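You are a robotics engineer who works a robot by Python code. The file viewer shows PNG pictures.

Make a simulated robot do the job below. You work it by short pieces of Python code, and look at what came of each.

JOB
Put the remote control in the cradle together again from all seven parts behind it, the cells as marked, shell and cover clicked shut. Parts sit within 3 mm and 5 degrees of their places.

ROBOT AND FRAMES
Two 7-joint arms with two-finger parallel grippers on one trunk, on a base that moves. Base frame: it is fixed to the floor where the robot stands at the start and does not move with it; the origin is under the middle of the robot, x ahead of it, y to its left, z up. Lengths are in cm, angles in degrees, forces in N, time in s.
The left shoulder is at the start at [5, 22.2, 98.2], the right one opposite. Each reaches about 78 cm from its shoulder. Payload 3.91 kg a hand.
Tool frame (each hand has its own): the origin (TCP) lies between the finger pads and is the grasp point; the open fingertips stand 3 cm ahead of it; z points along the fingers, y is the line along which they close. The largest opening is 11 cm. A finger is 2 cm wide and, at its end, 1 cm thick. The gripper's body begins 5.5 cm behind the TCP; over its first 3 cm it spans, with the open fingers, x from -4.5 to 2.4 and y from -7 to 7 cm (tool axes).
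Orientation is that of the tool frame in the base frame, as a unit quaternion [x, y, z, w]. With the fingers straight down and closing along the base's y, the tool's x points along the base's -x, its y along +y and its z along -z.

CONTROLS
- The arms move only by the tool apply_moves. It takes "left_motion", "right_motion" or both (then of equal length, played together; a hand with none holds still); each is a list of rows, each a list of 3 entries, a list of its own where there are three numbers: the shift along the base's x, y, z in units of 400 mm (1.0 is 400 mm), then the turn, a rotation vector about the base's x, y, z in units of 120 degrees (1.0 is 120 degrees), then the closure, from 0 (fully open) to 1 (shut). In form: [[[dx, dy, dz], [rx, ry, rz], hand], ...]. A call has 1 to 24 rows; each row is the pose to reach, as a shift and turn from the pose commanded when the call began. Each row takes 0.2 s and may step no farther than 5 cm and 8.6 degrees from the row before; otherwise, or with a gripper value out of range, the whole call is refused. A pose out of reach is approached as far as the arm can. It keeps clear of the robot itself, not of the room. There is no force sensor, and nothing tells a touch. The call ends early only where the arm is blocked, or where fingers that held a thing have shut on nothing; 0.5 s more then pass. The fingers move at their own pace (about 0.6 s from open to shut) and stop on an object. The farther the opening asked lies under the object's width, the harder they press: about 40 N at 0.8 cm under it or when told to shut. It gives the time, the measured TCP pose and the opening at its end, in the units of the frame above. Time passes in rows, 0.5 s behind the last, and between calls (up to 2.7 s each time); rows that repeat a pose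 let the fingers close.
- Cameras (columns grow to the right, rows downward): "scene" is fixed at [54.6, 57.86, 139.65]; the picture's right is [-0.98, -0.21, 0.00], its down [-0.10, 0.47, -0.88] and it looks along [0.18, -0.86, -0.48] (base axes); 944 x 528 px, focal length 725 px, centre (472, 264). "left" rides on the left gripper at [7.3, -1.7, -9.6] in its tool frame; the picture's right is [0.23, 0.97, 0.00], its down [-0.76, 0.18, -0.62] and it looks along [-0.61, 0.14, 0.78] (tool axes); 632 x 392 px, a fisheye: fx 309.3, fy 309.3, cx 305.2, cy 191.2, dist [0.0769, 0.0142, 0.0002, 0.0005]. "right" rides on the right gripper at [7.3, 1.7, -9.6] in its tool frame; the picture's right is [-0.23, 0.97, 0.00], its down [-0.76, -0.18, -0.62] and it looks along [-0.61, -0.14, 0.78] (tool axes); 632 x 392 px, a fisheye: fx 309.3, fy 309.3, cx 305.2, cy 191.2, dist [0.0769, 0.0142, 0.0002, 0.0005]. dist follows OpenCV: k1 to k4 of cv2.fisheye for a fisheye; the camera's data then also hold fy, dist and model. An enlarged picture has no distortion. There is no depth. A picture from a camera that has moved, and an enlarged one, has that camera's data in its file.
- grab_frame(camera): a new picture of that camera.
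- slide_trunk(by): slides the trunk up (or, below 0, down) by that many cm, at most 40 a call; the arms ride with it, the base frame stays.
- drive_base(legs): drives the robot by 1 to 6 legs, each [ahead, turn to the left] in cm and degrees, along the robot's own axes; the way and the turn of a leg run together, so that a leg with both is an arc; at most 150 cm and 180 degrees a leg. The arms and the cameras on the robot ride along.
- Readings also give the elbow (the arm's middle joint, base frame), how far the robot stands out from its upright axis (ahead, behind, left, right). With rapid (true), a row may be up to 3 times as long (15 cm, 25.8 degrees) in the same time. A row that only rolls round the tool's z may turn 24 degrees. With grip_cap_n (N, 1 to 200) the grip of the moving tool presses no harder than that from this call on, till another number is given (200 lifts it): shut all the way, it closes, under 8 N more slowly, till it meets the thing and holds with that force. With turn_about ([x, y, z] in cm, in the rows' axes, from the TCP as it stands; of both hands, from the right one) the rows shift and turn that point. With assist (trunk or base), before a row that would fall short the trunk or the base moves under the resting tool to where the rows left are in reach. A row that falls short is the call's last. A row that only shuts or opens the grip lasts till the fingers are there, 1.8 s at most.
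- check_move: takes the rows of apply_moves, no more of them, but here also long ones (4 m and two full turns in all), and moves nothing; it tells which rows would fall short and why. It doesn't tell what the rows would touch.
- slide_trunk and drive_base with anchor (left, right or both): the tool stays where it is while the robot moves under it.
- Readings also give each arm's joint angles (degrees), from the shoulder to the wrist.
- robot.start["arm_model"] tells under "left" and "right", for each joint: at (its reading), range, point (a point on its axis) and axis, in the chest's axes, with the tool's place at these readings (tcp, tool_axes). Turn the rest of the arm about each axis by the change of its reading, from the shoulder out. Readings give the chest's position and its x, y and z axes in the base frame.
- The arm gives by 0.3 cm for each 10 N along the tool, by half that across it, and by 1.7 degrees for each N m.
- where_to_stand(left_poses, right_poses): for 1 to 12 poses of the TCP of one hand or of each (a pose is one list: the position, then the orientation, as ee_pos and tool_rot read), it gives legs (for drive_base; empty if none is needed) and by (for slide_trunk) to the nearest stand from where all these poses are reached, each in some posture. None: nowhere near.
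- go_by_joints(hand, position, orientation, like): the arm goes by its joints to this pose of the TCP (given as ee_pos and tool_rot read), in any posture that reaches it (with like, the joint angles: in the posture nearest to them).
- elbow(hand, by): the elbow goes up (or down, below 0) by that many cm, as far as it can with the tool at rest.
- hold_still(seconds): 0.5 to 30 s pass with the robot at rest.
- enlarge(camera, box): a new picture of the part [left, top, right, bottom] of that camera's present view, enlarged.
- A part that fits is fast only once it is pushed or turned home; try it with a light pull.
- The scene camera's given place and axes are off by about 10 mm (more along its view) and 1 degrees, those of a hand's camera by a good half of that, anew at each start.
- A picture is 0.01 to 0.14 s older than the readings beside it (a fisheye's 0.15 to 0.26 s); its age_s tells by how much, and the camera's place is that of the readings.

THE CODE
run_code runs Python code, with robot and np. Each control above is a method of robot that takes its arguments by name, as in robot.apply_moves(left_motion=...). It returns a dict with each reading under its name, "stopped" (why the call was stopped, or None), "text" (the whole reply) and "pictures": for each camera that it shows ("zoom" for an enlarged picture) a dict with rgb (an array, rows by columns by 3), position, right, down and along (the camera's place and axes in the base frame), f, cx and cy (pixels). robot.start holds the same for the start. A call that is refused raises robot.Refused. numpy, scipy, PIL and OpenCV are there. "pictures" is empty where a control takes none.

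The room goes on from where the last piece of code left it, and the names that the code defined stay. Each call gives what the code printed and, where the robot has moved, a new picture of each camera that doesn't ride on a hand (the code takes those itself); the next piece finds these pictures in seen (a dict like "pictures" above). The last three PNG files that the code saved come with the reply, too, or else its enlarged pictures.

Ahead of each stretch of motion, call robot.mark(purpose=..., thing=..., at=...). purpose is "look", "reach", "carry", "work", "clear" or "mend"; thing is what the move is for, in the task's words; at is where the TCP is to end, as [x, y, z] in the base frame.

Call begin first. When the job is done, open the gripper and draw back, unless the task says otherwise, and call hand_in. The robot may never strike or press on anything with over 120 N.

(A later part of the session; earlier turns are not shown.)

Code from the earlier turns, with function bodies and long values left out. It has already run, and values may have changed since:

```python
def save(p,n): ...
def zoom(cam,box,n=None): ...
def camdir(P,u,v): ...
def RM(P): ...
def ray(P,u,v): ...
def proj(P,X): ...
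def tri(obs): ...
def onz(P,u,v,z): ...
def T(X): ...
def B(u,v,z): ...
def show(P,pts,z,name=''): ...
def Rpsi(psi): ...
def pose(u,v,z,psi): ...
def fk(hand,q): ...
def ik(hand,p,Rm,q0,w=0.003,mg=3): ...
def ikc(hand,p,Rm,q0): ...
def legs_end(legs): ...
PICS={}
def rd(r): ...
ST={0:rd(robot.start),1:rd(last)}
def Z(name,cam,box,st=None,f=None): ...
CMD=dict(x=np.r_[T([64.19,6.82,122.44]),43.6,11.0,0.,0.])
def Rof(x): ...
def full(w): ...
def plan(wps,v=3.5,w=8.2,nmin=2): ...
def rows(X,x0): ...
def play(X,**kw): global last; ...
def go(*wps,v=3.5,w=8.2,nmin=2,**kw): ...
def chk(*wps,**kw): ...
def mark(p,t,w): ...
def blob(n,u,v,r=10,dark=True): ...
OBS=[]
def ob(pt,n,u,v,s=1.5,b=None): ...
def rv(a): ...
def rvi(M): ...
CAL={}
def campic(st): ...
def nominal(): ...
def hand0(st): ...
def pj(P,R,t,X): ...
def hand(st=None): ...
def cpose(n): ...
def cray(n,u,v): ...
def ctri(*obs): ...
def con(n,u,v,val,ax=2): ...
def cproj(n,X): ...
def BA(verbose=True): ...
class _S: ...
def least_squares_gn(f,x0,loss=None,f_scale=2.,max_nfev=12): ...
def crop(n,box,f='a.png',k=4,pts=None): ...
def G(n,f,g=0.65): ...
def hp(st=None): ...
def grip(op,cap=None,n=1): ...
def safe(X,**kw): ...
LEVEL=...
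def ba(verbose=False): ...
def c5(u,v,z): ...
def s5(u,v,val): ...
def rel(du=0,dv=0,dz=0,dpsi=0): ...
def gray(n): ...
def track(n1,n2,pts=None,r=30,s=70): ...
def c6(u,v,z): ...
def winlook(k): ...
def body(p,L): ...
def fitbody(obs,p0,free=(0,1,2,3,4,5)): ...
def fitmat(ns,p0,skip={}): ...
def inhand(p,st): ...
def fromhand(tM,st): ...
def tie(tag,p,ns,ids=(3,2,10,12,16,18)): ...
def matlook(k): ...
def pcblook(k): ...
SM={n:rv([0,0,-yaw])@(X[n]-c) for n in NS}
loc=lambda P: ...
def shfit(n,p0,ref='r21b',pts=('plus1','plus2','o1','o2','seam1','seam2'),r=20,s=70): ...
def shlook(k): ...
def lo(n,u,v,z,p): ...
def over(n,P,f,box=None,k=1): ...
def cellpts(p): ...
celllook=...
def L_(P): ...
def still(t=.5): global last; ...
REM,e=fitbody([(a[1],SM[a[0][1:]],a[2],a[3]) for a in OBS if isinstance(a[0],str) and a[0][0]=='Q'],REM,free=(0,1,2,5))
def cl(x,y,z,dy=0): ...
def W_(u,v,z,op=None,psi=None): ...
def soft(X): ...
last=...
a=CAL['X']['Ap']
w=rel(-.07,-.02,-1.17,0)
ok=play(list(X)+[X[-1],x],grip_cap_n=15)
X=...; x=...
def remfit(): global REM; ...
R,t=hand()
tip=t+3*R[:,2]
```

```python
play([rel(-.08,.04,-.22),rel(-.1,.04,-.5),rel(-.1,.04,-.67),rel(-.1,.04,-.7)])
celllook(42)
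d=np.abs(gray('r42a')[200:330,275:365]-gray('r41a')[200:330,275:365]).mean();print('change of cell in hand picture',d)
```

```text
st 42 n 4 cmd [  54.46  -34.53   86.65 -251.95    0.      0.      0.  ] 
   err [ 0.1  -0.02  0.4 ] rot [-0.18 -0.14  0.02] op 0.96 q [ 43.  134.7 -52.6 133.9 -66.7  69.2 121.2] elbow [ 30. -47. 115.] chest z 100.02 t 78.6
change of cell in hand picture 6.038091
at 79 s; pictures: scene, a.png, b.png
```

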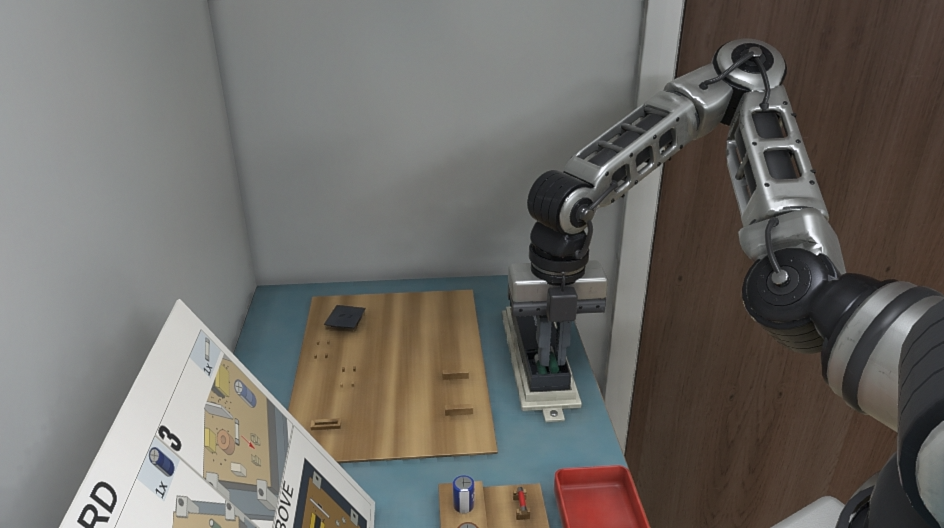

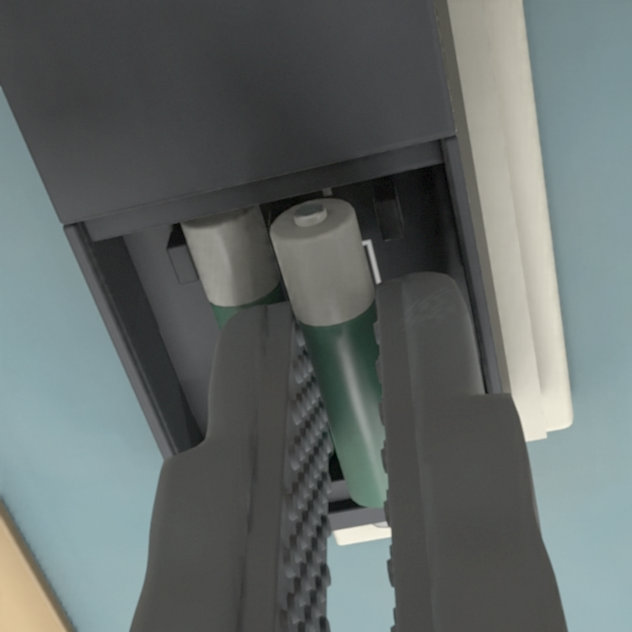

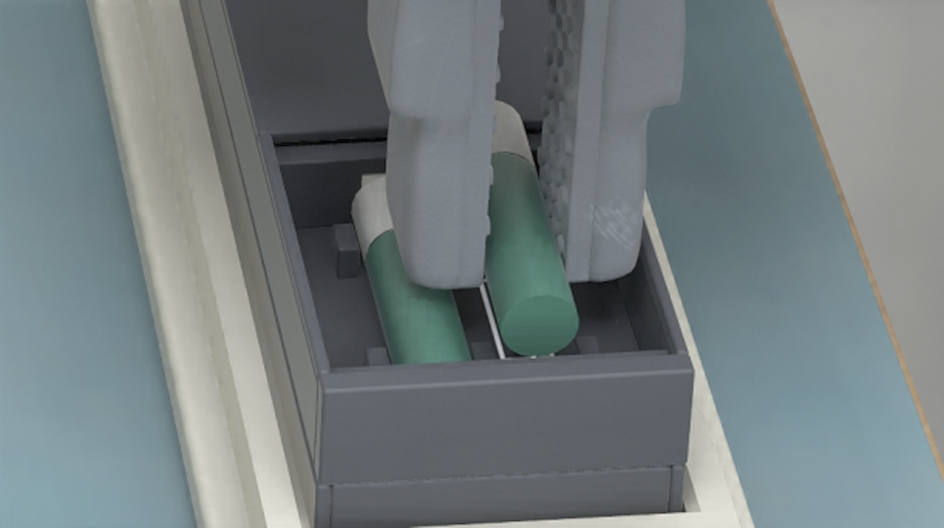

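```python
a=PICS['r42a'];b=PICS['s42d'];celllook(42)
print(np.abs(a['rgb'].astype(float)-PICS['r42a']['rgb']).mean(),np.abs(b['rgb'].astype(float)-PICS['s42d']['rgb']).mean())
track('r41a','r42a',r=16)
ob(('F',-1,-1),'s42d',484,286,2);ob(('F',-1,1),'s42d',568,282,2)
ba();hp();remfit();R,t=hand();tip=t+3*R[:,2];print('tip',L_(tip))
for dz in (.25,.35):
    print(dz,'nub',L_(con('r42a',308.5,210,tip[2]+dz)),'minus',L_(con('s42d',540,326,tip[2]+dz)))
Z('r42b','right',[275,115,325,160]);G('r42b','a.png',.5);Z('s42e','scene',[535,355,575,380]);G('s42e','c.png');Z('r42c','right',[290,180,340,230]);G('r42c','b.png',.5)
```

```text
0.9842398053196603 0.7979022213662044
rms 0.42 g [ 0.258 -0.1   -0.102  0.301 -0.185  1.275  0.665 -0.048  0.175  0.006 -0.335  0.221  0.971  0.082  2.999]
bad [('pinA', 's13c', [3.0, 0.2])]
31 [ 0.  0.  0. -0. -0.  0.]
32 [ 0.038 -0.022 -0.05  -0.058 -0.08  -0.057]
34 [ 0.029  0.107  0.047  0.023  0.001 -0.101]
38 [ 0.055 -0.043 -0.026 -0.01  -0.031 -0.023]
41 [ 0.016  0.065  0.054 -0.013 -0.054  0.085]
42 [-0.078  0.027 -0.032  0.048  0.01   0.084]

hand [ 54.548 -34.522  86.997] tip [ 54.555 -34.528  83.997] minus cmd [0.088 0.008 0.347] rot err [-0.13 -0.13  0.05]
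[ 55.276 -40.903  84.062   0.      0.      1.018] 1.66
tip [-0.607  6.387 -0.066]
0.25 nub [-0.601  4.101  0.184] minus [-0.579  8.621  0.184]
0.35 nub [-0.615  4.055  0.284] minus [-0.55   8.749  0.284]
at 79 s; pictures: a.png, c.png, b.png
```

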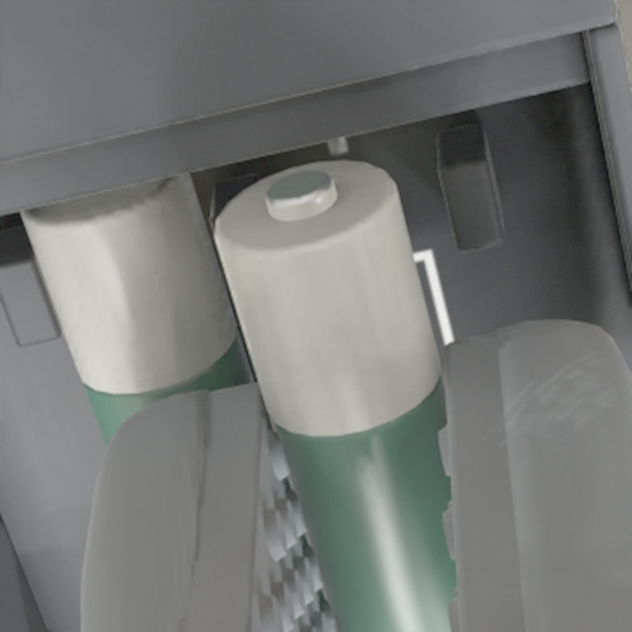

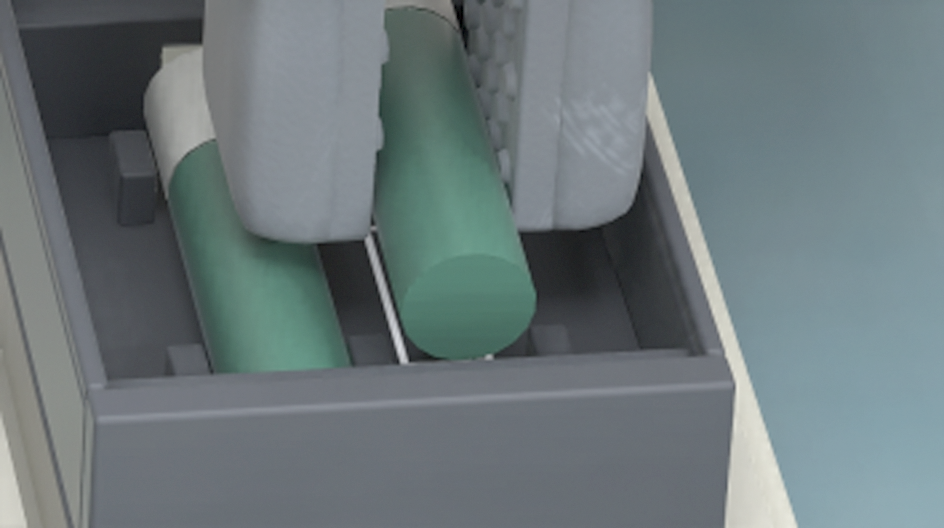

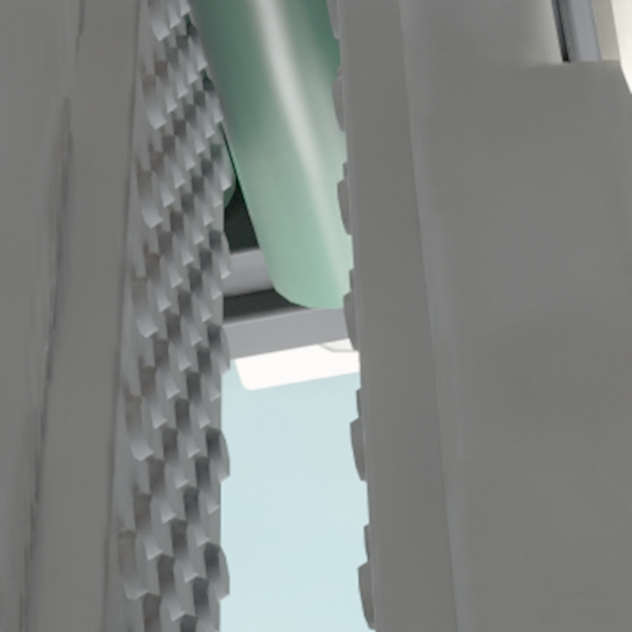

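```python
mark('mend','second cell',rel(.06,.11,0))
play([rel(0,0,.3),rel(.06,.11,.35),rel(.06,.11,.2),rel(.06,.11,.04),rel(.06,.11,0.02)])
celllook(43);Z('r43b','right',[275,115,325,160]);G('r43b','c.png',.5)
```

```text
st 43 n 5 cmd [  54.52  -34.42   86.67 -251.95    0.      0.      0.  ] 
   err [0.04 0.04 0.03] rot [0.   0.   0.02] op 0.95 q [ 42.8 134.5 -52.8 134.  -66.8  68.8 121.4] elbow [ 31. -47. 115.] chest z 100.01 t 79.9
at 80 s; pictures: scene, a.png, b.png, c.png
```

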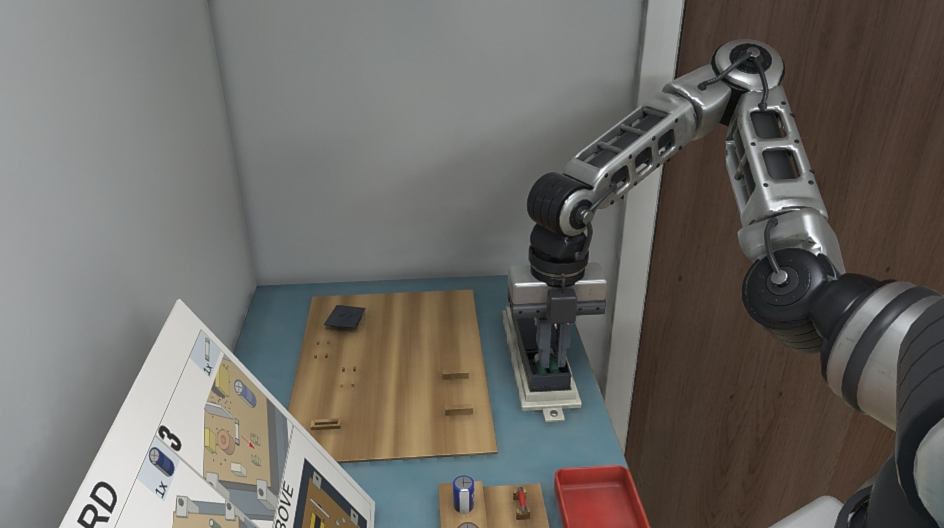

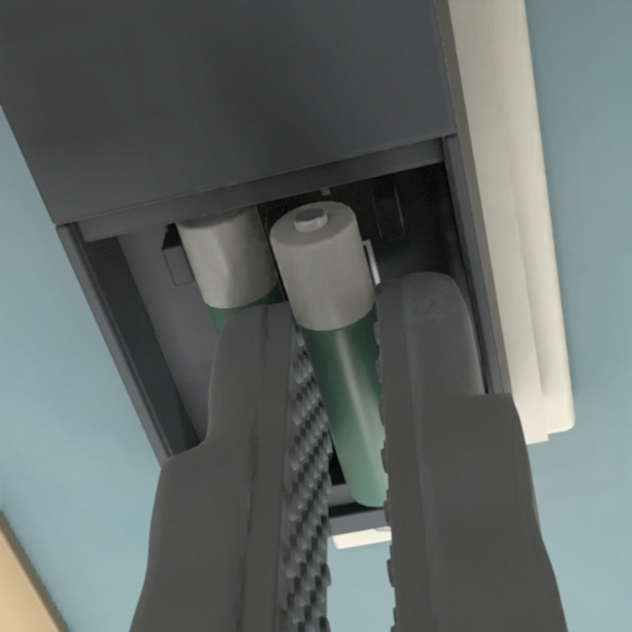

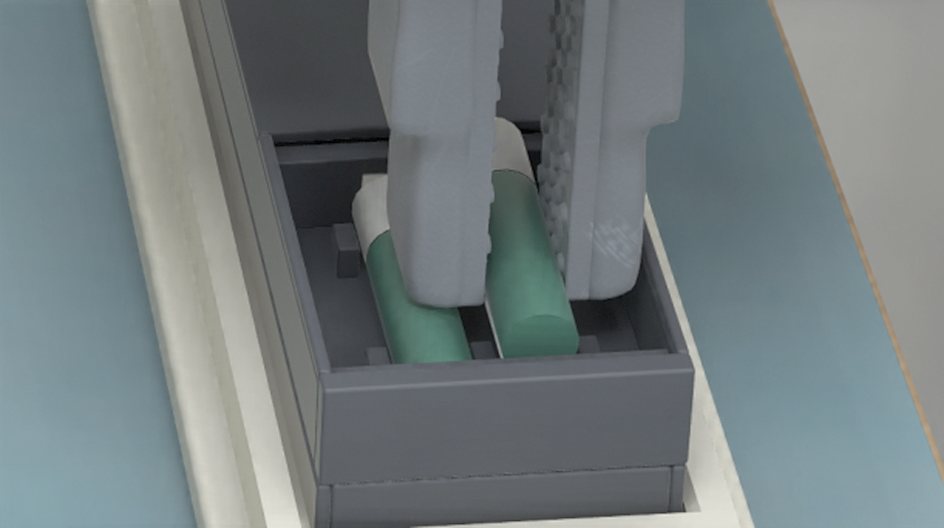

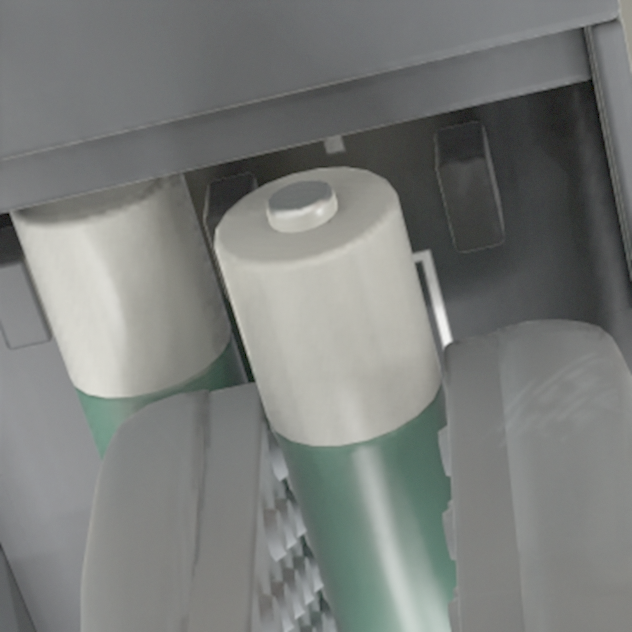

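```python
mark('clear','second cell',rel(0,0,1.1))
a=rel();a[4]=1.33;b=a.copy();b[2]+=.5;c=a.copy();c[2]+=1.0;c[0]-=.06;c[1]-=.06;d=c.copy();d[2]+=.08
play([a,a,b,c,d],grip_cap_n=200)
celllook(44);Z('s44e','scene',[527,346,577,382]);over('s44e',cl(-.66,6.42,-.42),'c.png');over('r44a',cl(-.66,6.42,-.42),'a.png')
```

```text
st 44 n 5 cmd [  54.46  -34.48   87.75 -251.95    1.33    0.      0.  ] 
   err [-0.01 -0.02  0.23] rot [0.   0.   0.02] op 1.38 q [ 44.5 134.9 -51.7 133.5 -65.5  71.3 120.8] elbow [ 30. -47. 115.] chest z 100.15 t 81.3
at 81 s; pictures: scene, b.png, c.png, a.png
```

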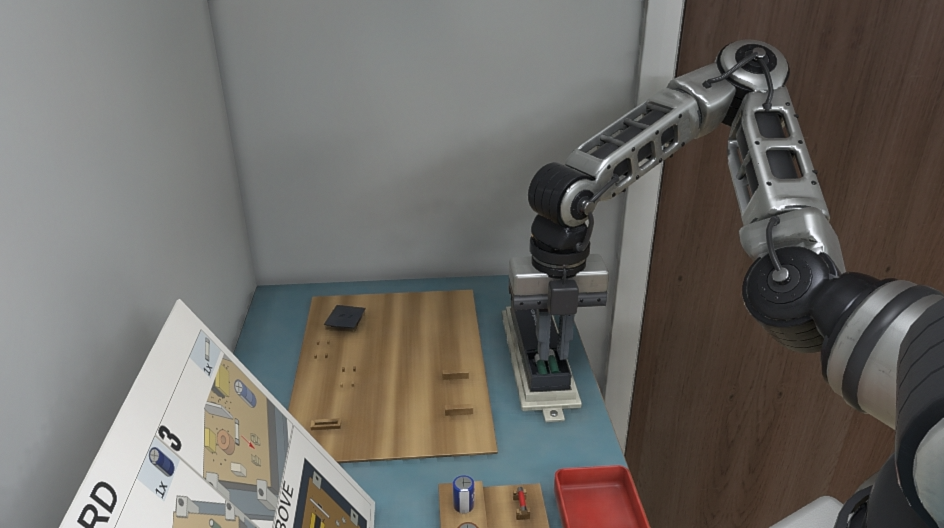

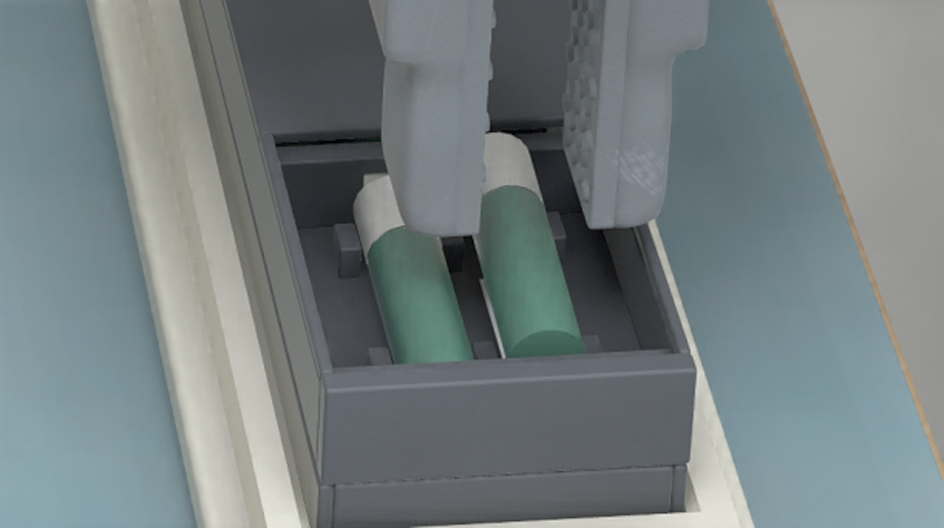

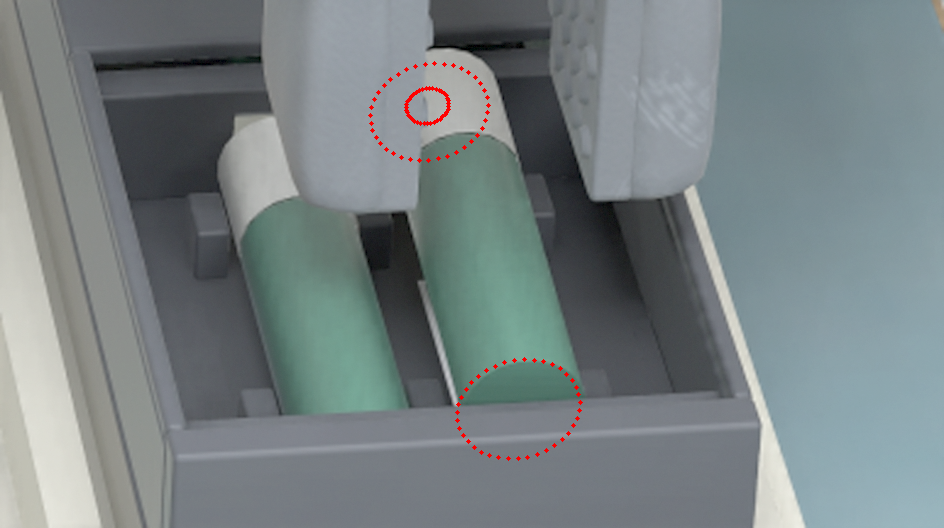

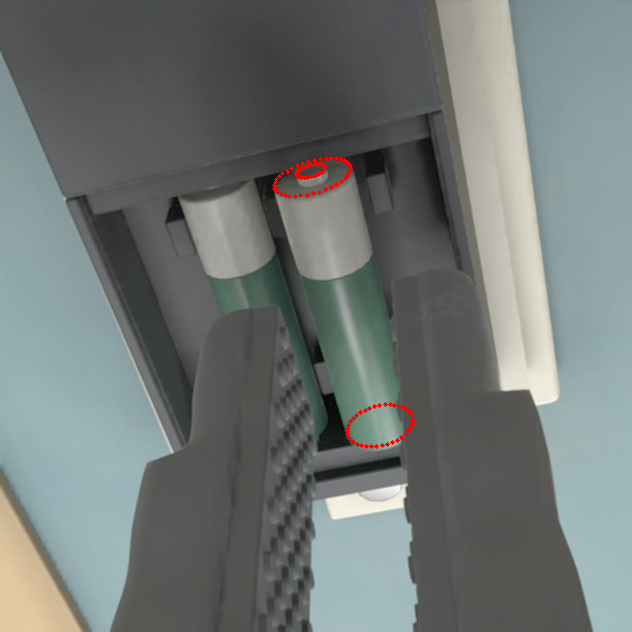

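```python
mark('work','second cell',(54.4,-34.53,86.6))
play([W_(54.42,-34.5,87.6,0),W_(54.39,-34.53,87.3,0),W_(54.39,-34.53,87.0,0),W_(54.39,-34.53,86.7,0),W_(54.39,-34.53,86.35,0),W_(54.39,-34.53,86.08,0),W_(54.39,-34.53,86.02,0)],grip_cap_n=20)
celllook(45)
```

```text
st 45 n 7 cmd [  54.39  -34.53   86.02 -251.95    0.      0.      0.  ] 
   err [-0.04  0.14  0.6 ] rot [-0.11 -0.23 -0.07] op 0.0 q [ 43.8 134.2 -53.8 134.3 -67.8  68.8 121.6] elbow [ 31. -48. 115.] chest z 100.29 t 82.8
at 83 s; pictures: scene, a.png, b.png
```

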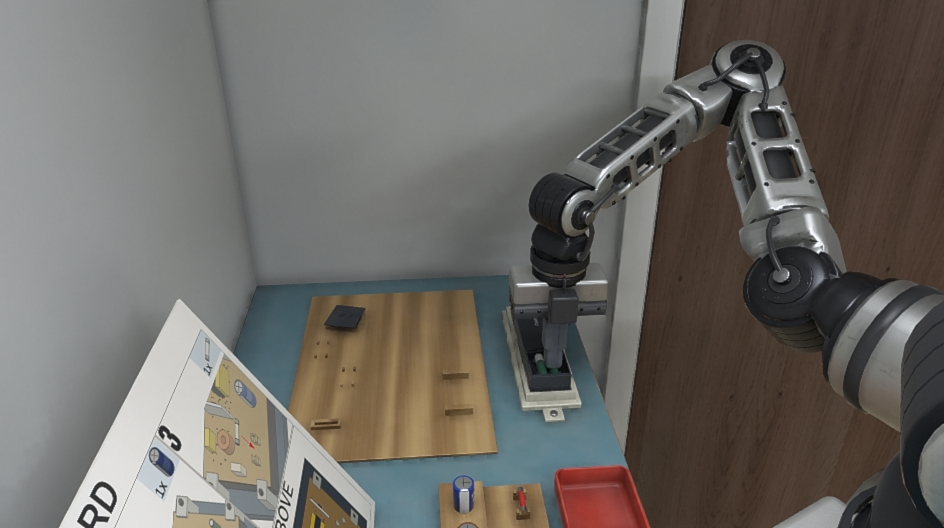

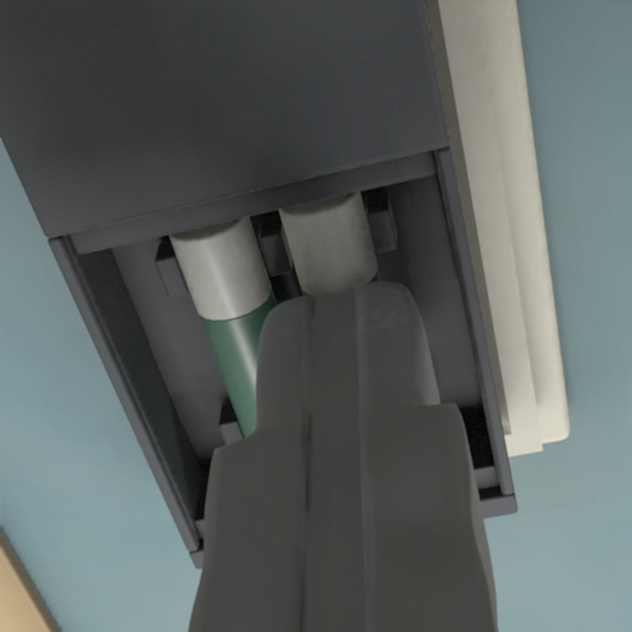

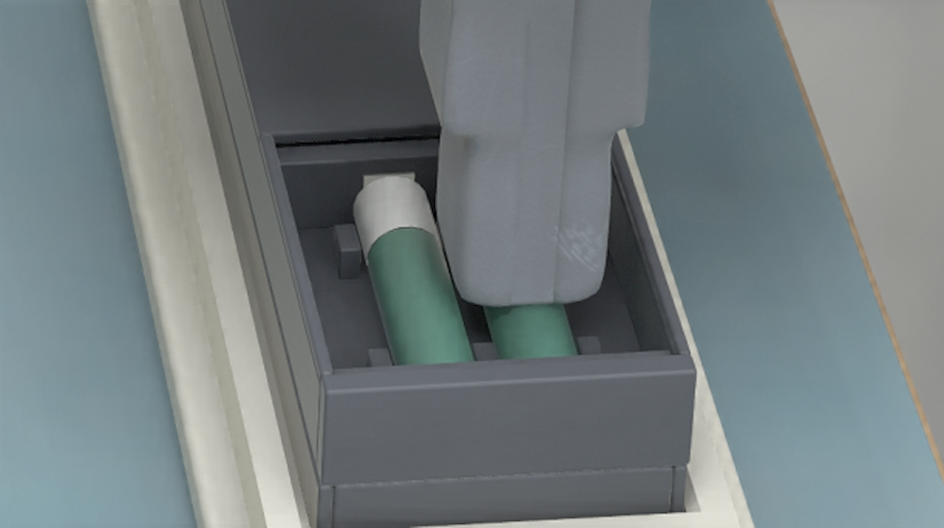

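```python
print('camera box extent',[con('S0',218,291,v,1)-[82.63,0,0] for v in (-29,-31.5)])
X=CAL['X'];C=np.array([X[f'cv{i}'] for i in (1,2,3,4)]);print(C,C.mean(0));d=(C[2]+C[3]-C[0]-C[1])/2;print(np.degrees(np.arctan2(-d[0],d[1])),np.linalg.norm(d),np.linalg.norm((C[0]+C[3]-C[1]-C[2])/2))
print('skirt',ctri(('Z1',619,325),('r15p',585,476)),ctri(('Z1',675,220),('r15p',511,528)))
print('table end',con('S0',400,280,79.9),con('S0',557,273,79.9))
Z('s45c','scene',[320,302,370,334]);G('s45c','a.png',.45)
WP=[(54.45,-34.6,88.4,-251.95,.3),(58,-36.5,89.6,-254,2),(79.5,-49.2,88,-266.5,5.8),(82.08,-50.78,86.4,-267.6,6),(82.08,-50.78,85.1,-267.6,6)]
chk(*WP,(82.15,-50.8,84))
```

```text
camera box extent [array([  9.607, -29.   ,  99.374]), array([ 10.442, -31.5  ,  97.897])]
[[ 83.667 -53.97   81.467]
 [ 79.278 -52.761  81.513]
 [ 80.62  -47.69   81.479]
 [ 85.009 -48.814  81.513]] [ 82.143 -50.809  81.493]
-14.706629982391952 5.286440479131082 4.541635373559979
skirt (array([ 80.3  , -49.179,  80.851]), array([0.066, 0.066])) (array([ 79.697, -51.086,  80.902]), array([0.119, 0.119]))
table end [ 74.484 -63.345  79.9  ] [ 48.642 -63.759  79.9  ]
14 every row is in reach
at 83 s; pictures: scene, a.png
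```

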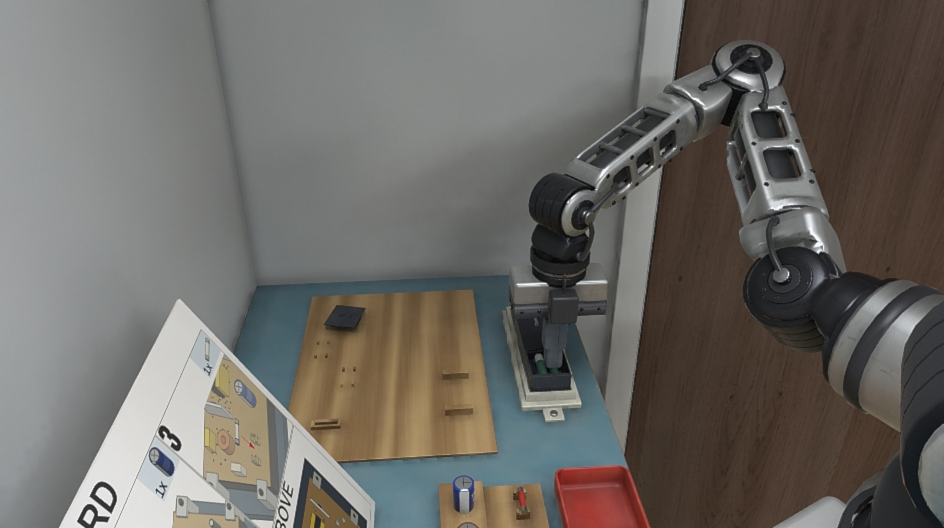

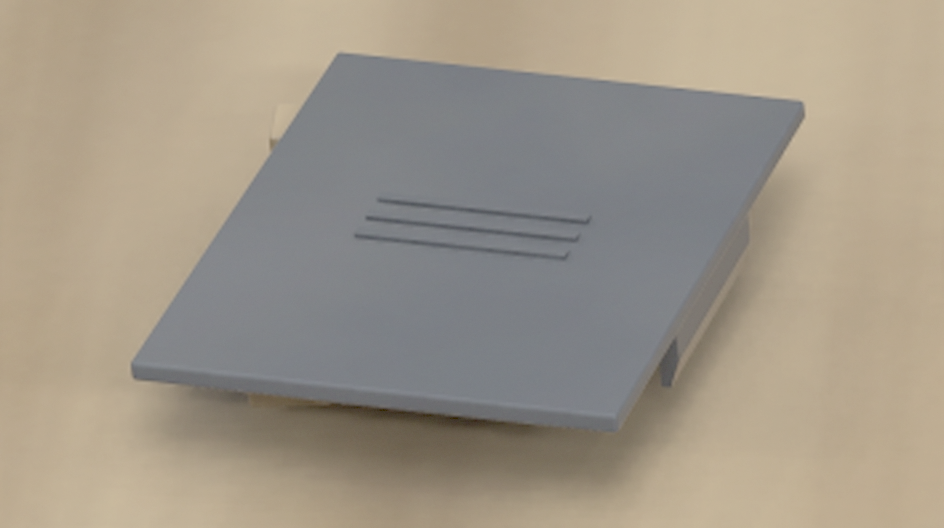

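```python
crop('r38b',(370,340,450,440),'a.png',k=7)
print(ctri(('s45c',278,104),('r38b',417,409)),ctri(('s45c',272,137),('r38b',414,393)))
print(ctri(('s45c',278,104),('r38b',417,409),('r1b',148,362)))
print(ctri(('s45c',339,53),('r38b',399,433)))
crop('r10c',(520,0,620,100),'b.png',k=6)
```

```text
(array([ 84.198, -53.419,  81.275]), array([0.005, 0.005])) (array([ 84.216, -52.909,  81.215]), array([0.026, 0.026]))
(array([ 84.14 , -52.773,  81.598]), array([0.086, 0.18 , 0.219]))
(array([ 83.656, -53.91 ,  81.514]), array([0.006, 0.006]))
at 83 s; pictures: a.png, b.png
```

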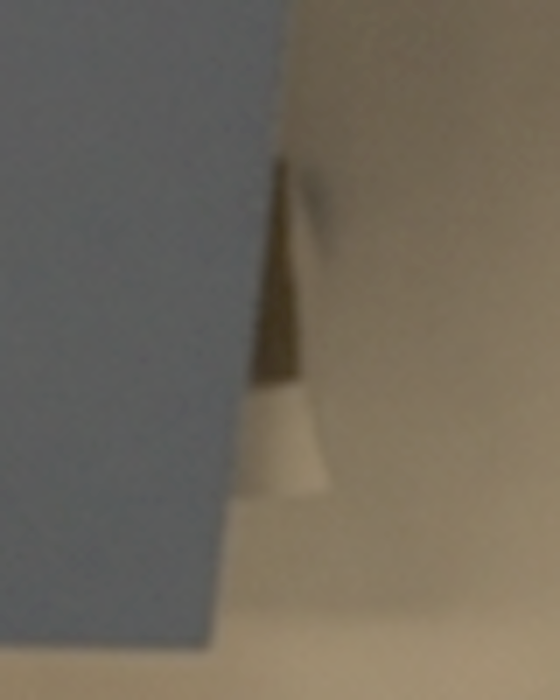

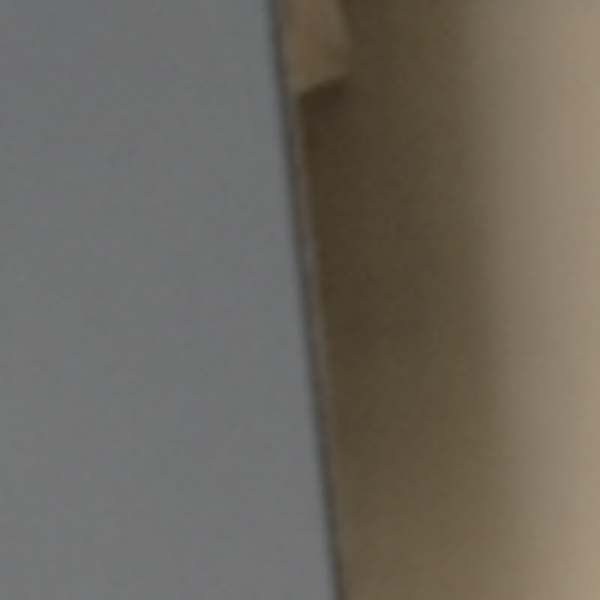

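```python
mark('reach','battery cover',(82.14,-50.8,84.15))
safe(soft(plan(WP,v=3.5)),grip_cap_n=200)
k=max(ST)
Z(f'r{k}a','right',[215,65,405,225]);G(f'r{k}a','a.png');Z(f's{k}','scene',[305,293,385,343]);G(f's{k}','b.png');Z(f's{k}e','scene',[522,346,577,382]);G(f's{k}e','c.png');Z(f's{k}r','scene',[490,280,590,404]);Z(f's{k}d','scene',[510,335,585,392])
```

```text
st 46 n 13 cmd [  82.08  -50.78   85.1  -267.6     6.      0.      0.  ] 
   err [0.07 0.01 0.22] rot [ 0.1   0.06 -0.29] op 5.87 q [-63.8 120.2  12.5  21.8 -34.7  85.1  81.5] elbow [ 56. -38. 105.] chest z 100.15 t 86.2
at 86 s; pictures: scene, a.png, b.png, c.png
```

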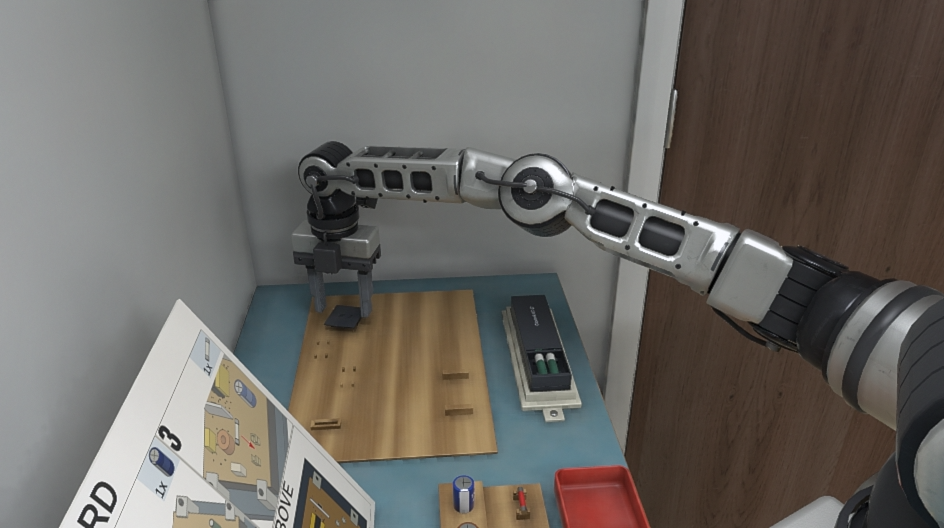

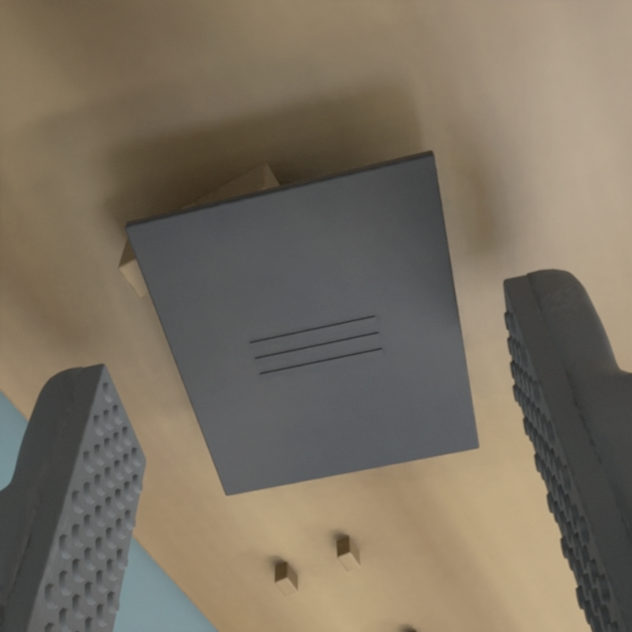

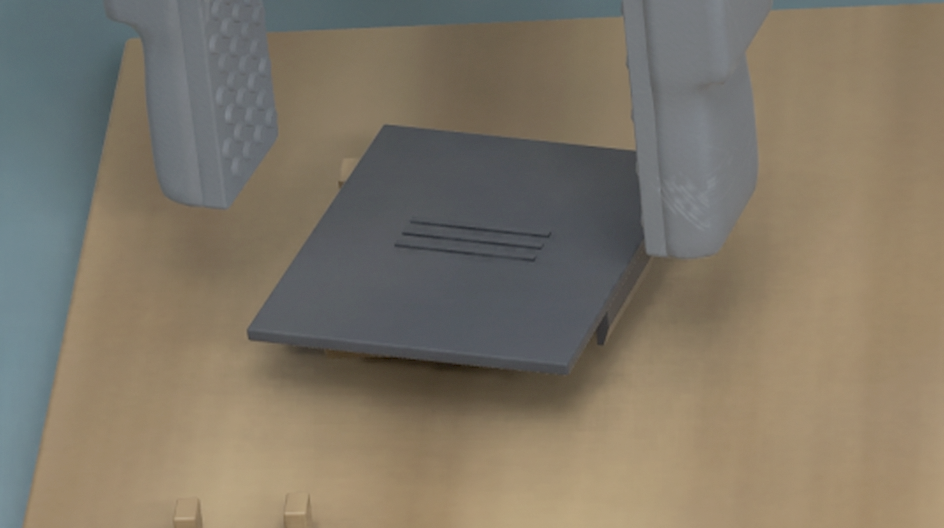

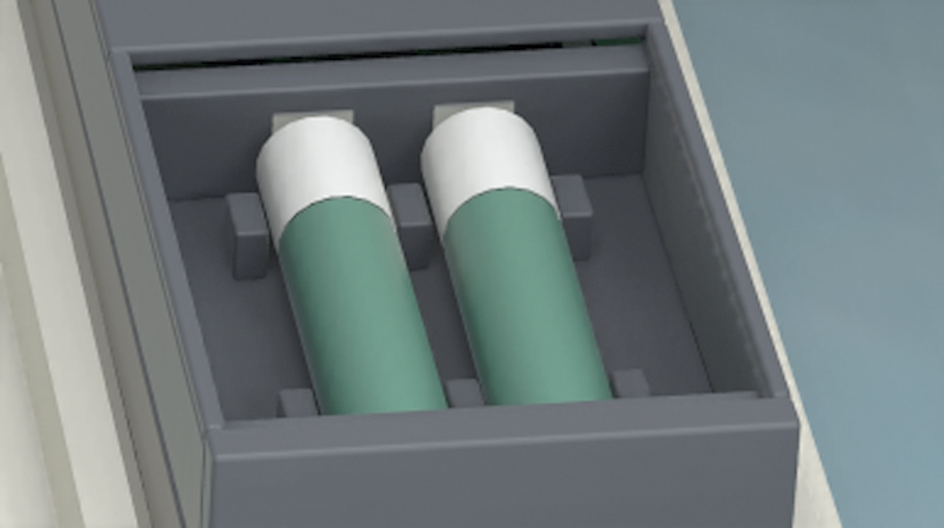

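```python
ob('cv1','r46a',125,228);ob('cv2','r46a',434,156);ob('cv3','r46a',479.5,448);ob('cv4','r46a',226,495.5)
ob('cv1','s45c',339,52.5);ob('cv2','s45c',805,102);ob('cv3','s45c',616,417,2);ob('cv4','s45c',131,363,2)
ob(('F',-1,-1),'s46',227,209,2);ob(('F',-1,1),'s46',647,253,2);ob(('F',1,-1),'r46a',104,363,3);ob(('F',1,1),'r46a',503,281,3)
LEVEL.append(['cv1','cv2','cv3','cv4'])
ba(['cv1','cv2','cv3','cv4']);hp()
X=CAL['X'];C=np.array([X[f'cv{i}'] for i in (1,2,3,4)]);d=(C[2]+C[3]-C[0]-C[1])/2;e=(C[0]+C[3]-C[1]-C[2])/2;print(C.mean(0),np.degrees(np.arctan2(-d[0],d[1])),np.degrees(np.arctan2(e[1],e[0])),np.linalg.norm(d),np.linalg.norm(e))
chk(rel(0,0,-1.25))
```

```text
rms 0.42 g [ 0.253 -0.112 -0.123  0.294 -0.189  1.273  0.658 -0.043  0.179  0.005 -0.338  0.218  0.971  0.082  2.999]
bad [('pinA', 's13c', [3.0, 0.2])]
34 [ 0.027  0.111  0.048  0.023  0.001 -0.103]
38 [ 0.045 -0.039 -0.021 -0.011 -0.029 -0.025]
41 [ 0.021  0.061  0.056 -0.014 -0.057  0.083]
42 [-0.073  0.023 -0.03   0.047  0.008  0.082]
45 [ 0.  0. -0.  0. -0.  0.]
46 [ 0.037 -0.041 -0.03   0.015  0.031  0.032]
cv1 [ 83.66 -53.94  81.5 ]; cv2 [ 79.27 -52.77  81.5 ]; cv3 [ 80.62 -47.67  81.5 ]; cv4 [ 85.01 -48.83  81.5 ]; 
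hand [ 82.242 -50.804  85.294] tip [ 82.234 -50.804  82.294] minus cmd [ 0.162 -0.024  0.194] rot err [ 0.01  0.15 -0.26]
[ 82.138 -50.802  81.499] -14.857231275271133 -14.886338920102808 5.279541086353024 4.544359927892113
2 every row is in reach
at 86 s; pictures: scene
```

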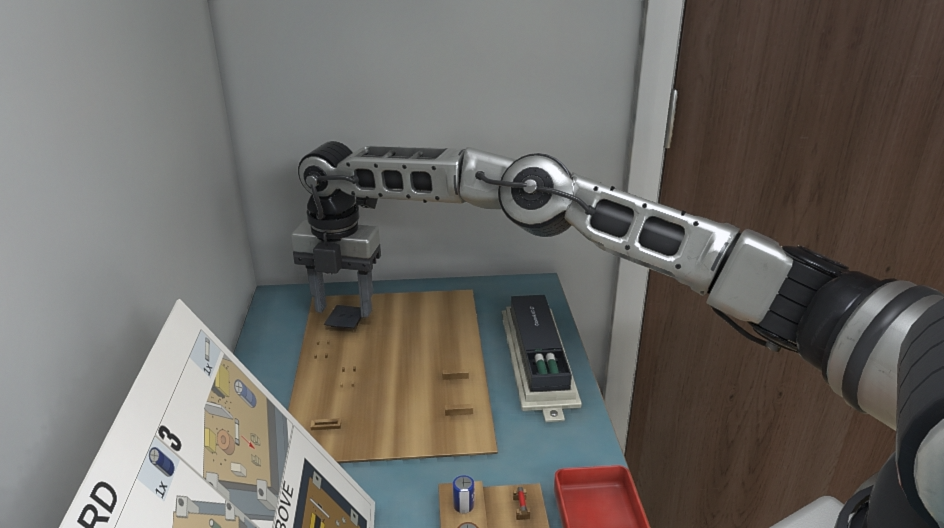

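```python
w=rel(-.09,0,-1.11,.15);w[4]=5.4
X=plan([w],v=.7);x=X[-1].copy();x[4]=0
ok=play(list(X)+[X[-1],x],grip_cap_n=15)
Z('r47a','right',[215,65,405,225]);G('r47a','c.png')
def covlook(k):
    Z(f'r{k}a','right',[215,65,405,225]);G(f'r{k}a','a.png',.5);Z(f's{k}d','scene',[510,335,585,392]);G(f's{k}d','b.png')
    Z(f'r{k}b','right',[228,95,358,165])
if ok and 4.2<last['right_opening']<4.7:
    mark('carry','battery cover',(55.14,-34.53,87.05))
    x=CMD['x']
    if safe(soft(plan([(x[0],x[1],85.9),(79.5,-49.3,88.3,-266),(57.5,-35.9,89.6,-252.8),(55.12,-34.54,88.6,-251.8),(55.12,-34.54,87.65,-251.8)],v=3))):
        covlook(max(ST))
```

```text
st 47 n 5 cmd [  81.99  -50.78   83.99 -267.45    0.      0.      0.  ] 
   err [ 0.11 -0.07  0.11] rot [-0.11  0.2  -0.12] op 4.5 q [-64.2 119.5  12.5  23.4 -34.7  83.2  81.5] elbow [ 56. -38. 105.] chest z 100.15 t 88.4
st 48 n 15 cmd [  55.12  -34.54   87.65 -251.8     0.      0.      0.  ] 
   err [ 0.02 -0.06  0.13] rot [ 0.16 -0.02 -0.22] op 4.5 q [ 41.7 134.6 -50.6 132.1 -64.8  69.8 120.2] elbow [ 31. -47. 116.] chest z 100.17 t 91.7
at 92 s; pictures: scene, c.png, a.png, b.png
```

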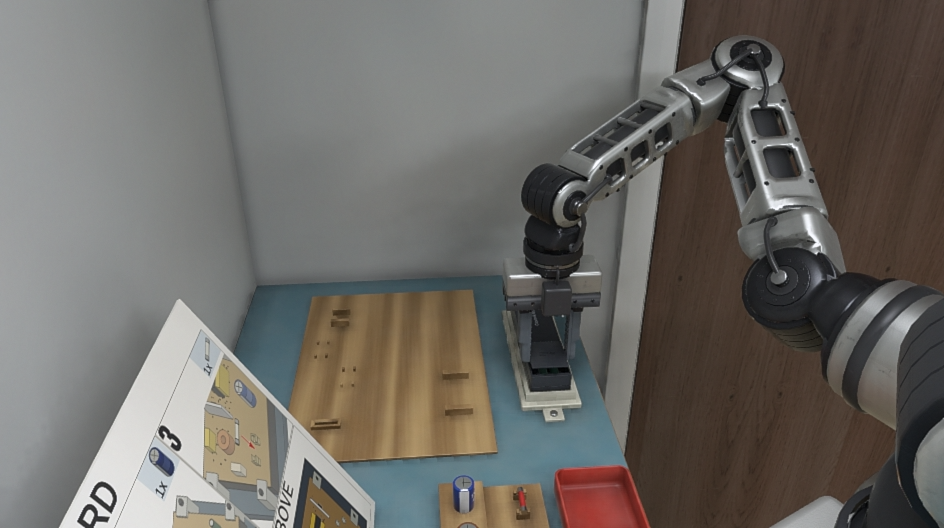

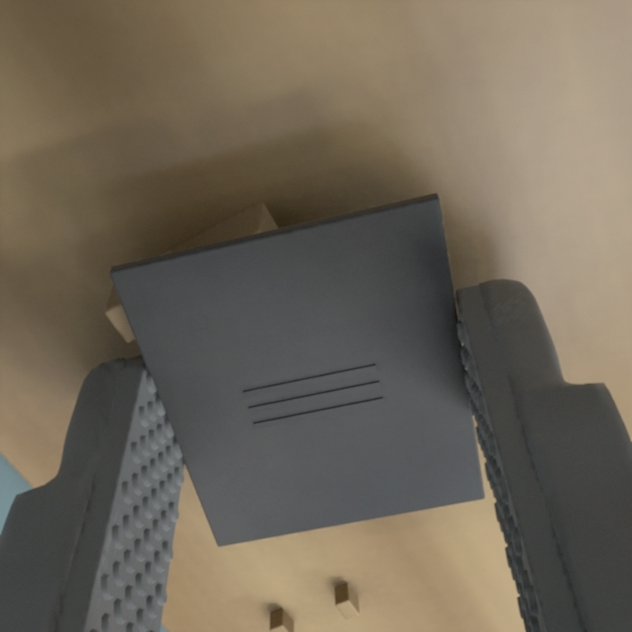

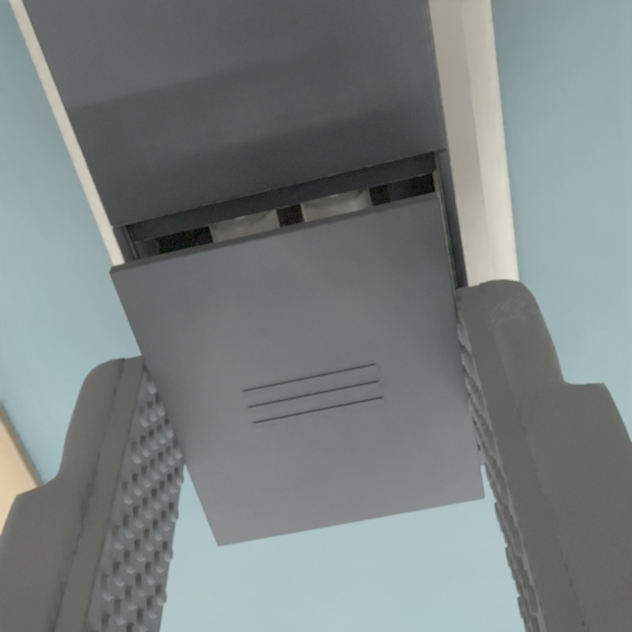

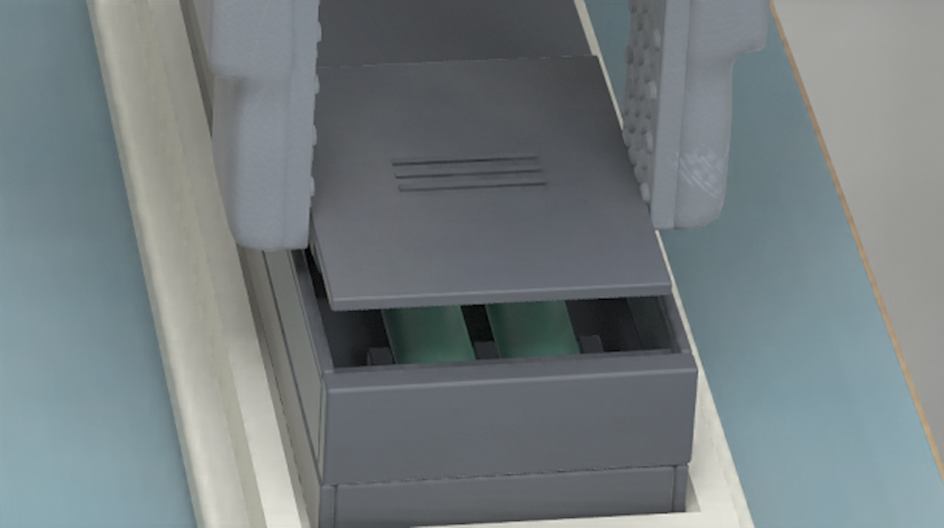

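```python
Z('r48c','right',[228,110,278,160]);G('r48c','a.png',.5);Z('r48d','right',[325,90,375,140]);G('r48d','b.png',.5);Z('s48e','scene',[524,358,576,386]);G('s48e','c.png',.55)
```

```text
at 92 s; pictures: a.png, b.png, c.png
```

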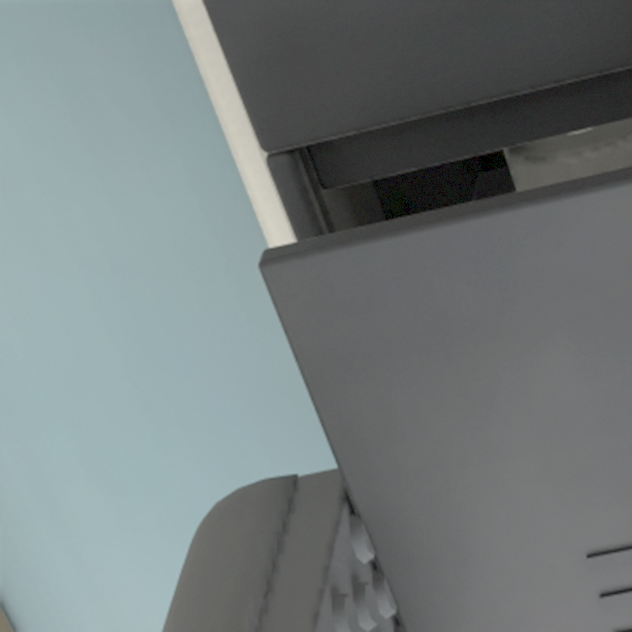

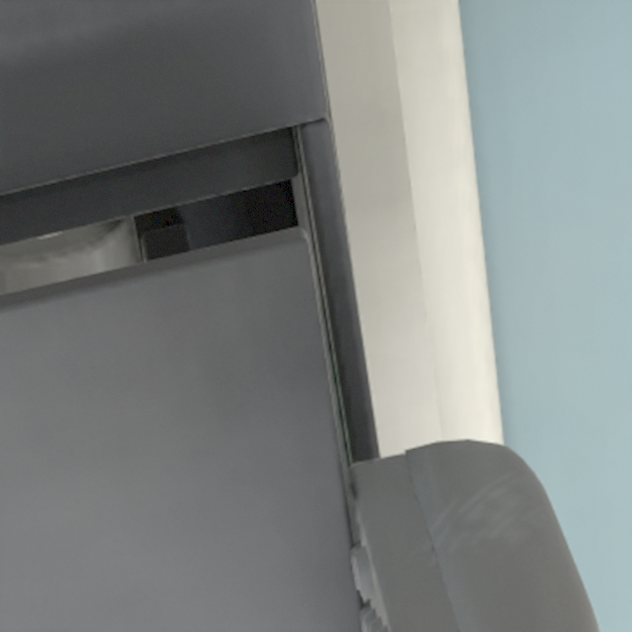

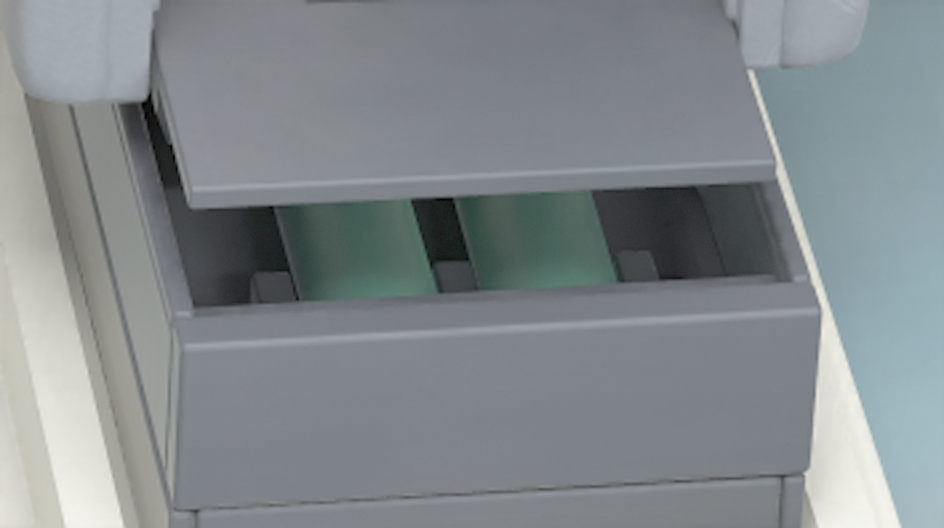

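```python
ob('Useam1','r48c',264,153);ob('Useam1','s46e',108,48,2);ob('Useam2','r48d',331,117);ob('Useam2','s46e',664,18,2)
LEVEL[[i for i,L in enumerate(LEVEL) if 'Qtt1' in L][0]]+=['Useam1','Useam2']
ob('k48d','r48a',218,546);ob('k48d','s48e',189,191,2);ob('k48c','r48a',485,498);ob('k48c','s48e',777,161,2);ob('k48b','r48d',306,238);ob('k48b','s48d',598,55)
ob(('F',-1,-1),'s48e',149,100,2);ob(('F',-1,1),'s48e',747,68,2)
ba(['Useam1','Useam2','k48b','k48c','k48d']);hp()
o=[('s46r',SM['sh1'],349,69),('s46r',SM['sh2'],493,63),('s46e',SM['tt1'],212,459),('s46e',SM['tt2'],800,425)]+[(a[1],SM[a[0][1:]],a[2],a[3]) for a in OBS if isinstance(a[0],str) and a[0][0]=='U']
REM,e=fitbody(o,REM,free=(0,1,2,5));print(REM,e)
CV=dict(a=[2.272,-2.64,0],b=[-2.272,-2.64,0],c=[-2.272,2.64,0],d=[2.272,2.64,0])
oc=[('r48c',CV['a'],257,265)]+[(a[1],CV[a[0][3]],a[2],a[3]) for a in OBS if isinstance(a[0],str) and a[0][:3]=='k48']
pc,e=fitbody(oc,[55.14,-34.5,85.1,0,0,1]);print(pc,e,'local',L_(pc[:3]),[L_(body(pc,v)) for v in CV.values()]);R,t=hand();print('tip',L_(t+3*R[:,2]));CH=inhand(pc,48)
over('s46r',[body(REM,SM[n]) for n in ('sh1','sh2','tt1','tt2','seam1','seam2')],'a.png',(300,40,660,440),3)
```

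```text
rms 0.44 g [ 0.246 -0.118 -0.134  0.289 -0.197  1.274  0.666 -0.042  0.166  0.002 -0.333  0.222  0.973  0.086  2.999]
bad [('pinA', 's13c', [3.0, 0.1]), (('F', -1, 1), 's48e', [-6.5, 0.4])]
38 [ 0.046 -0.048 -0.022 -0.01  -0.032 -0.027]
41 [ 0.024  0.062  0.056 -0.012 -0.057  0.078]
42 [-0.07   0.024 -0.03   0.049  0.008  0.076]
45 [ 0.  0.  0. -0.  0.  0.]
46 [ 0.039 -0.04  -0.028  0.013  0.036  0.027]
48 [-0.015  0.067  0.086 -0.034  0.017  0.042]
Useam1 [ 57.63 -37.21  84.04]; Useam2 [ 52.68 -37.31  84.05]; k48b [ 52.97 -37.14  85.18]; k48c [ 52.91 -31.85  85.21]; k48d [ 57.47 -31.77  85.23]; 
hand [ 55.201 -34.52   87.804] tip [ 55.203 -34.512  84.804] minus cmd [0.081 0.02  0.154] rot err [ 0.15 -0.05 -0.16]
[ 55.247 -40.927  84.027   0.      0.      1.175] 1.59
[ 55.216 -34.459  85.211   0.103  -0.376   0.795] 1.34 local [0.101 6.467 1.184] [array([2.356, 3.812, 1.195]), array([-2.188,  3.842,  1.165]), array([-2.153,  9.122,  1.174]), array([2.391, 9.092, 1.204])]
tip [0.088 6.415 0.778]
at 92 s; pictures: a.png
```

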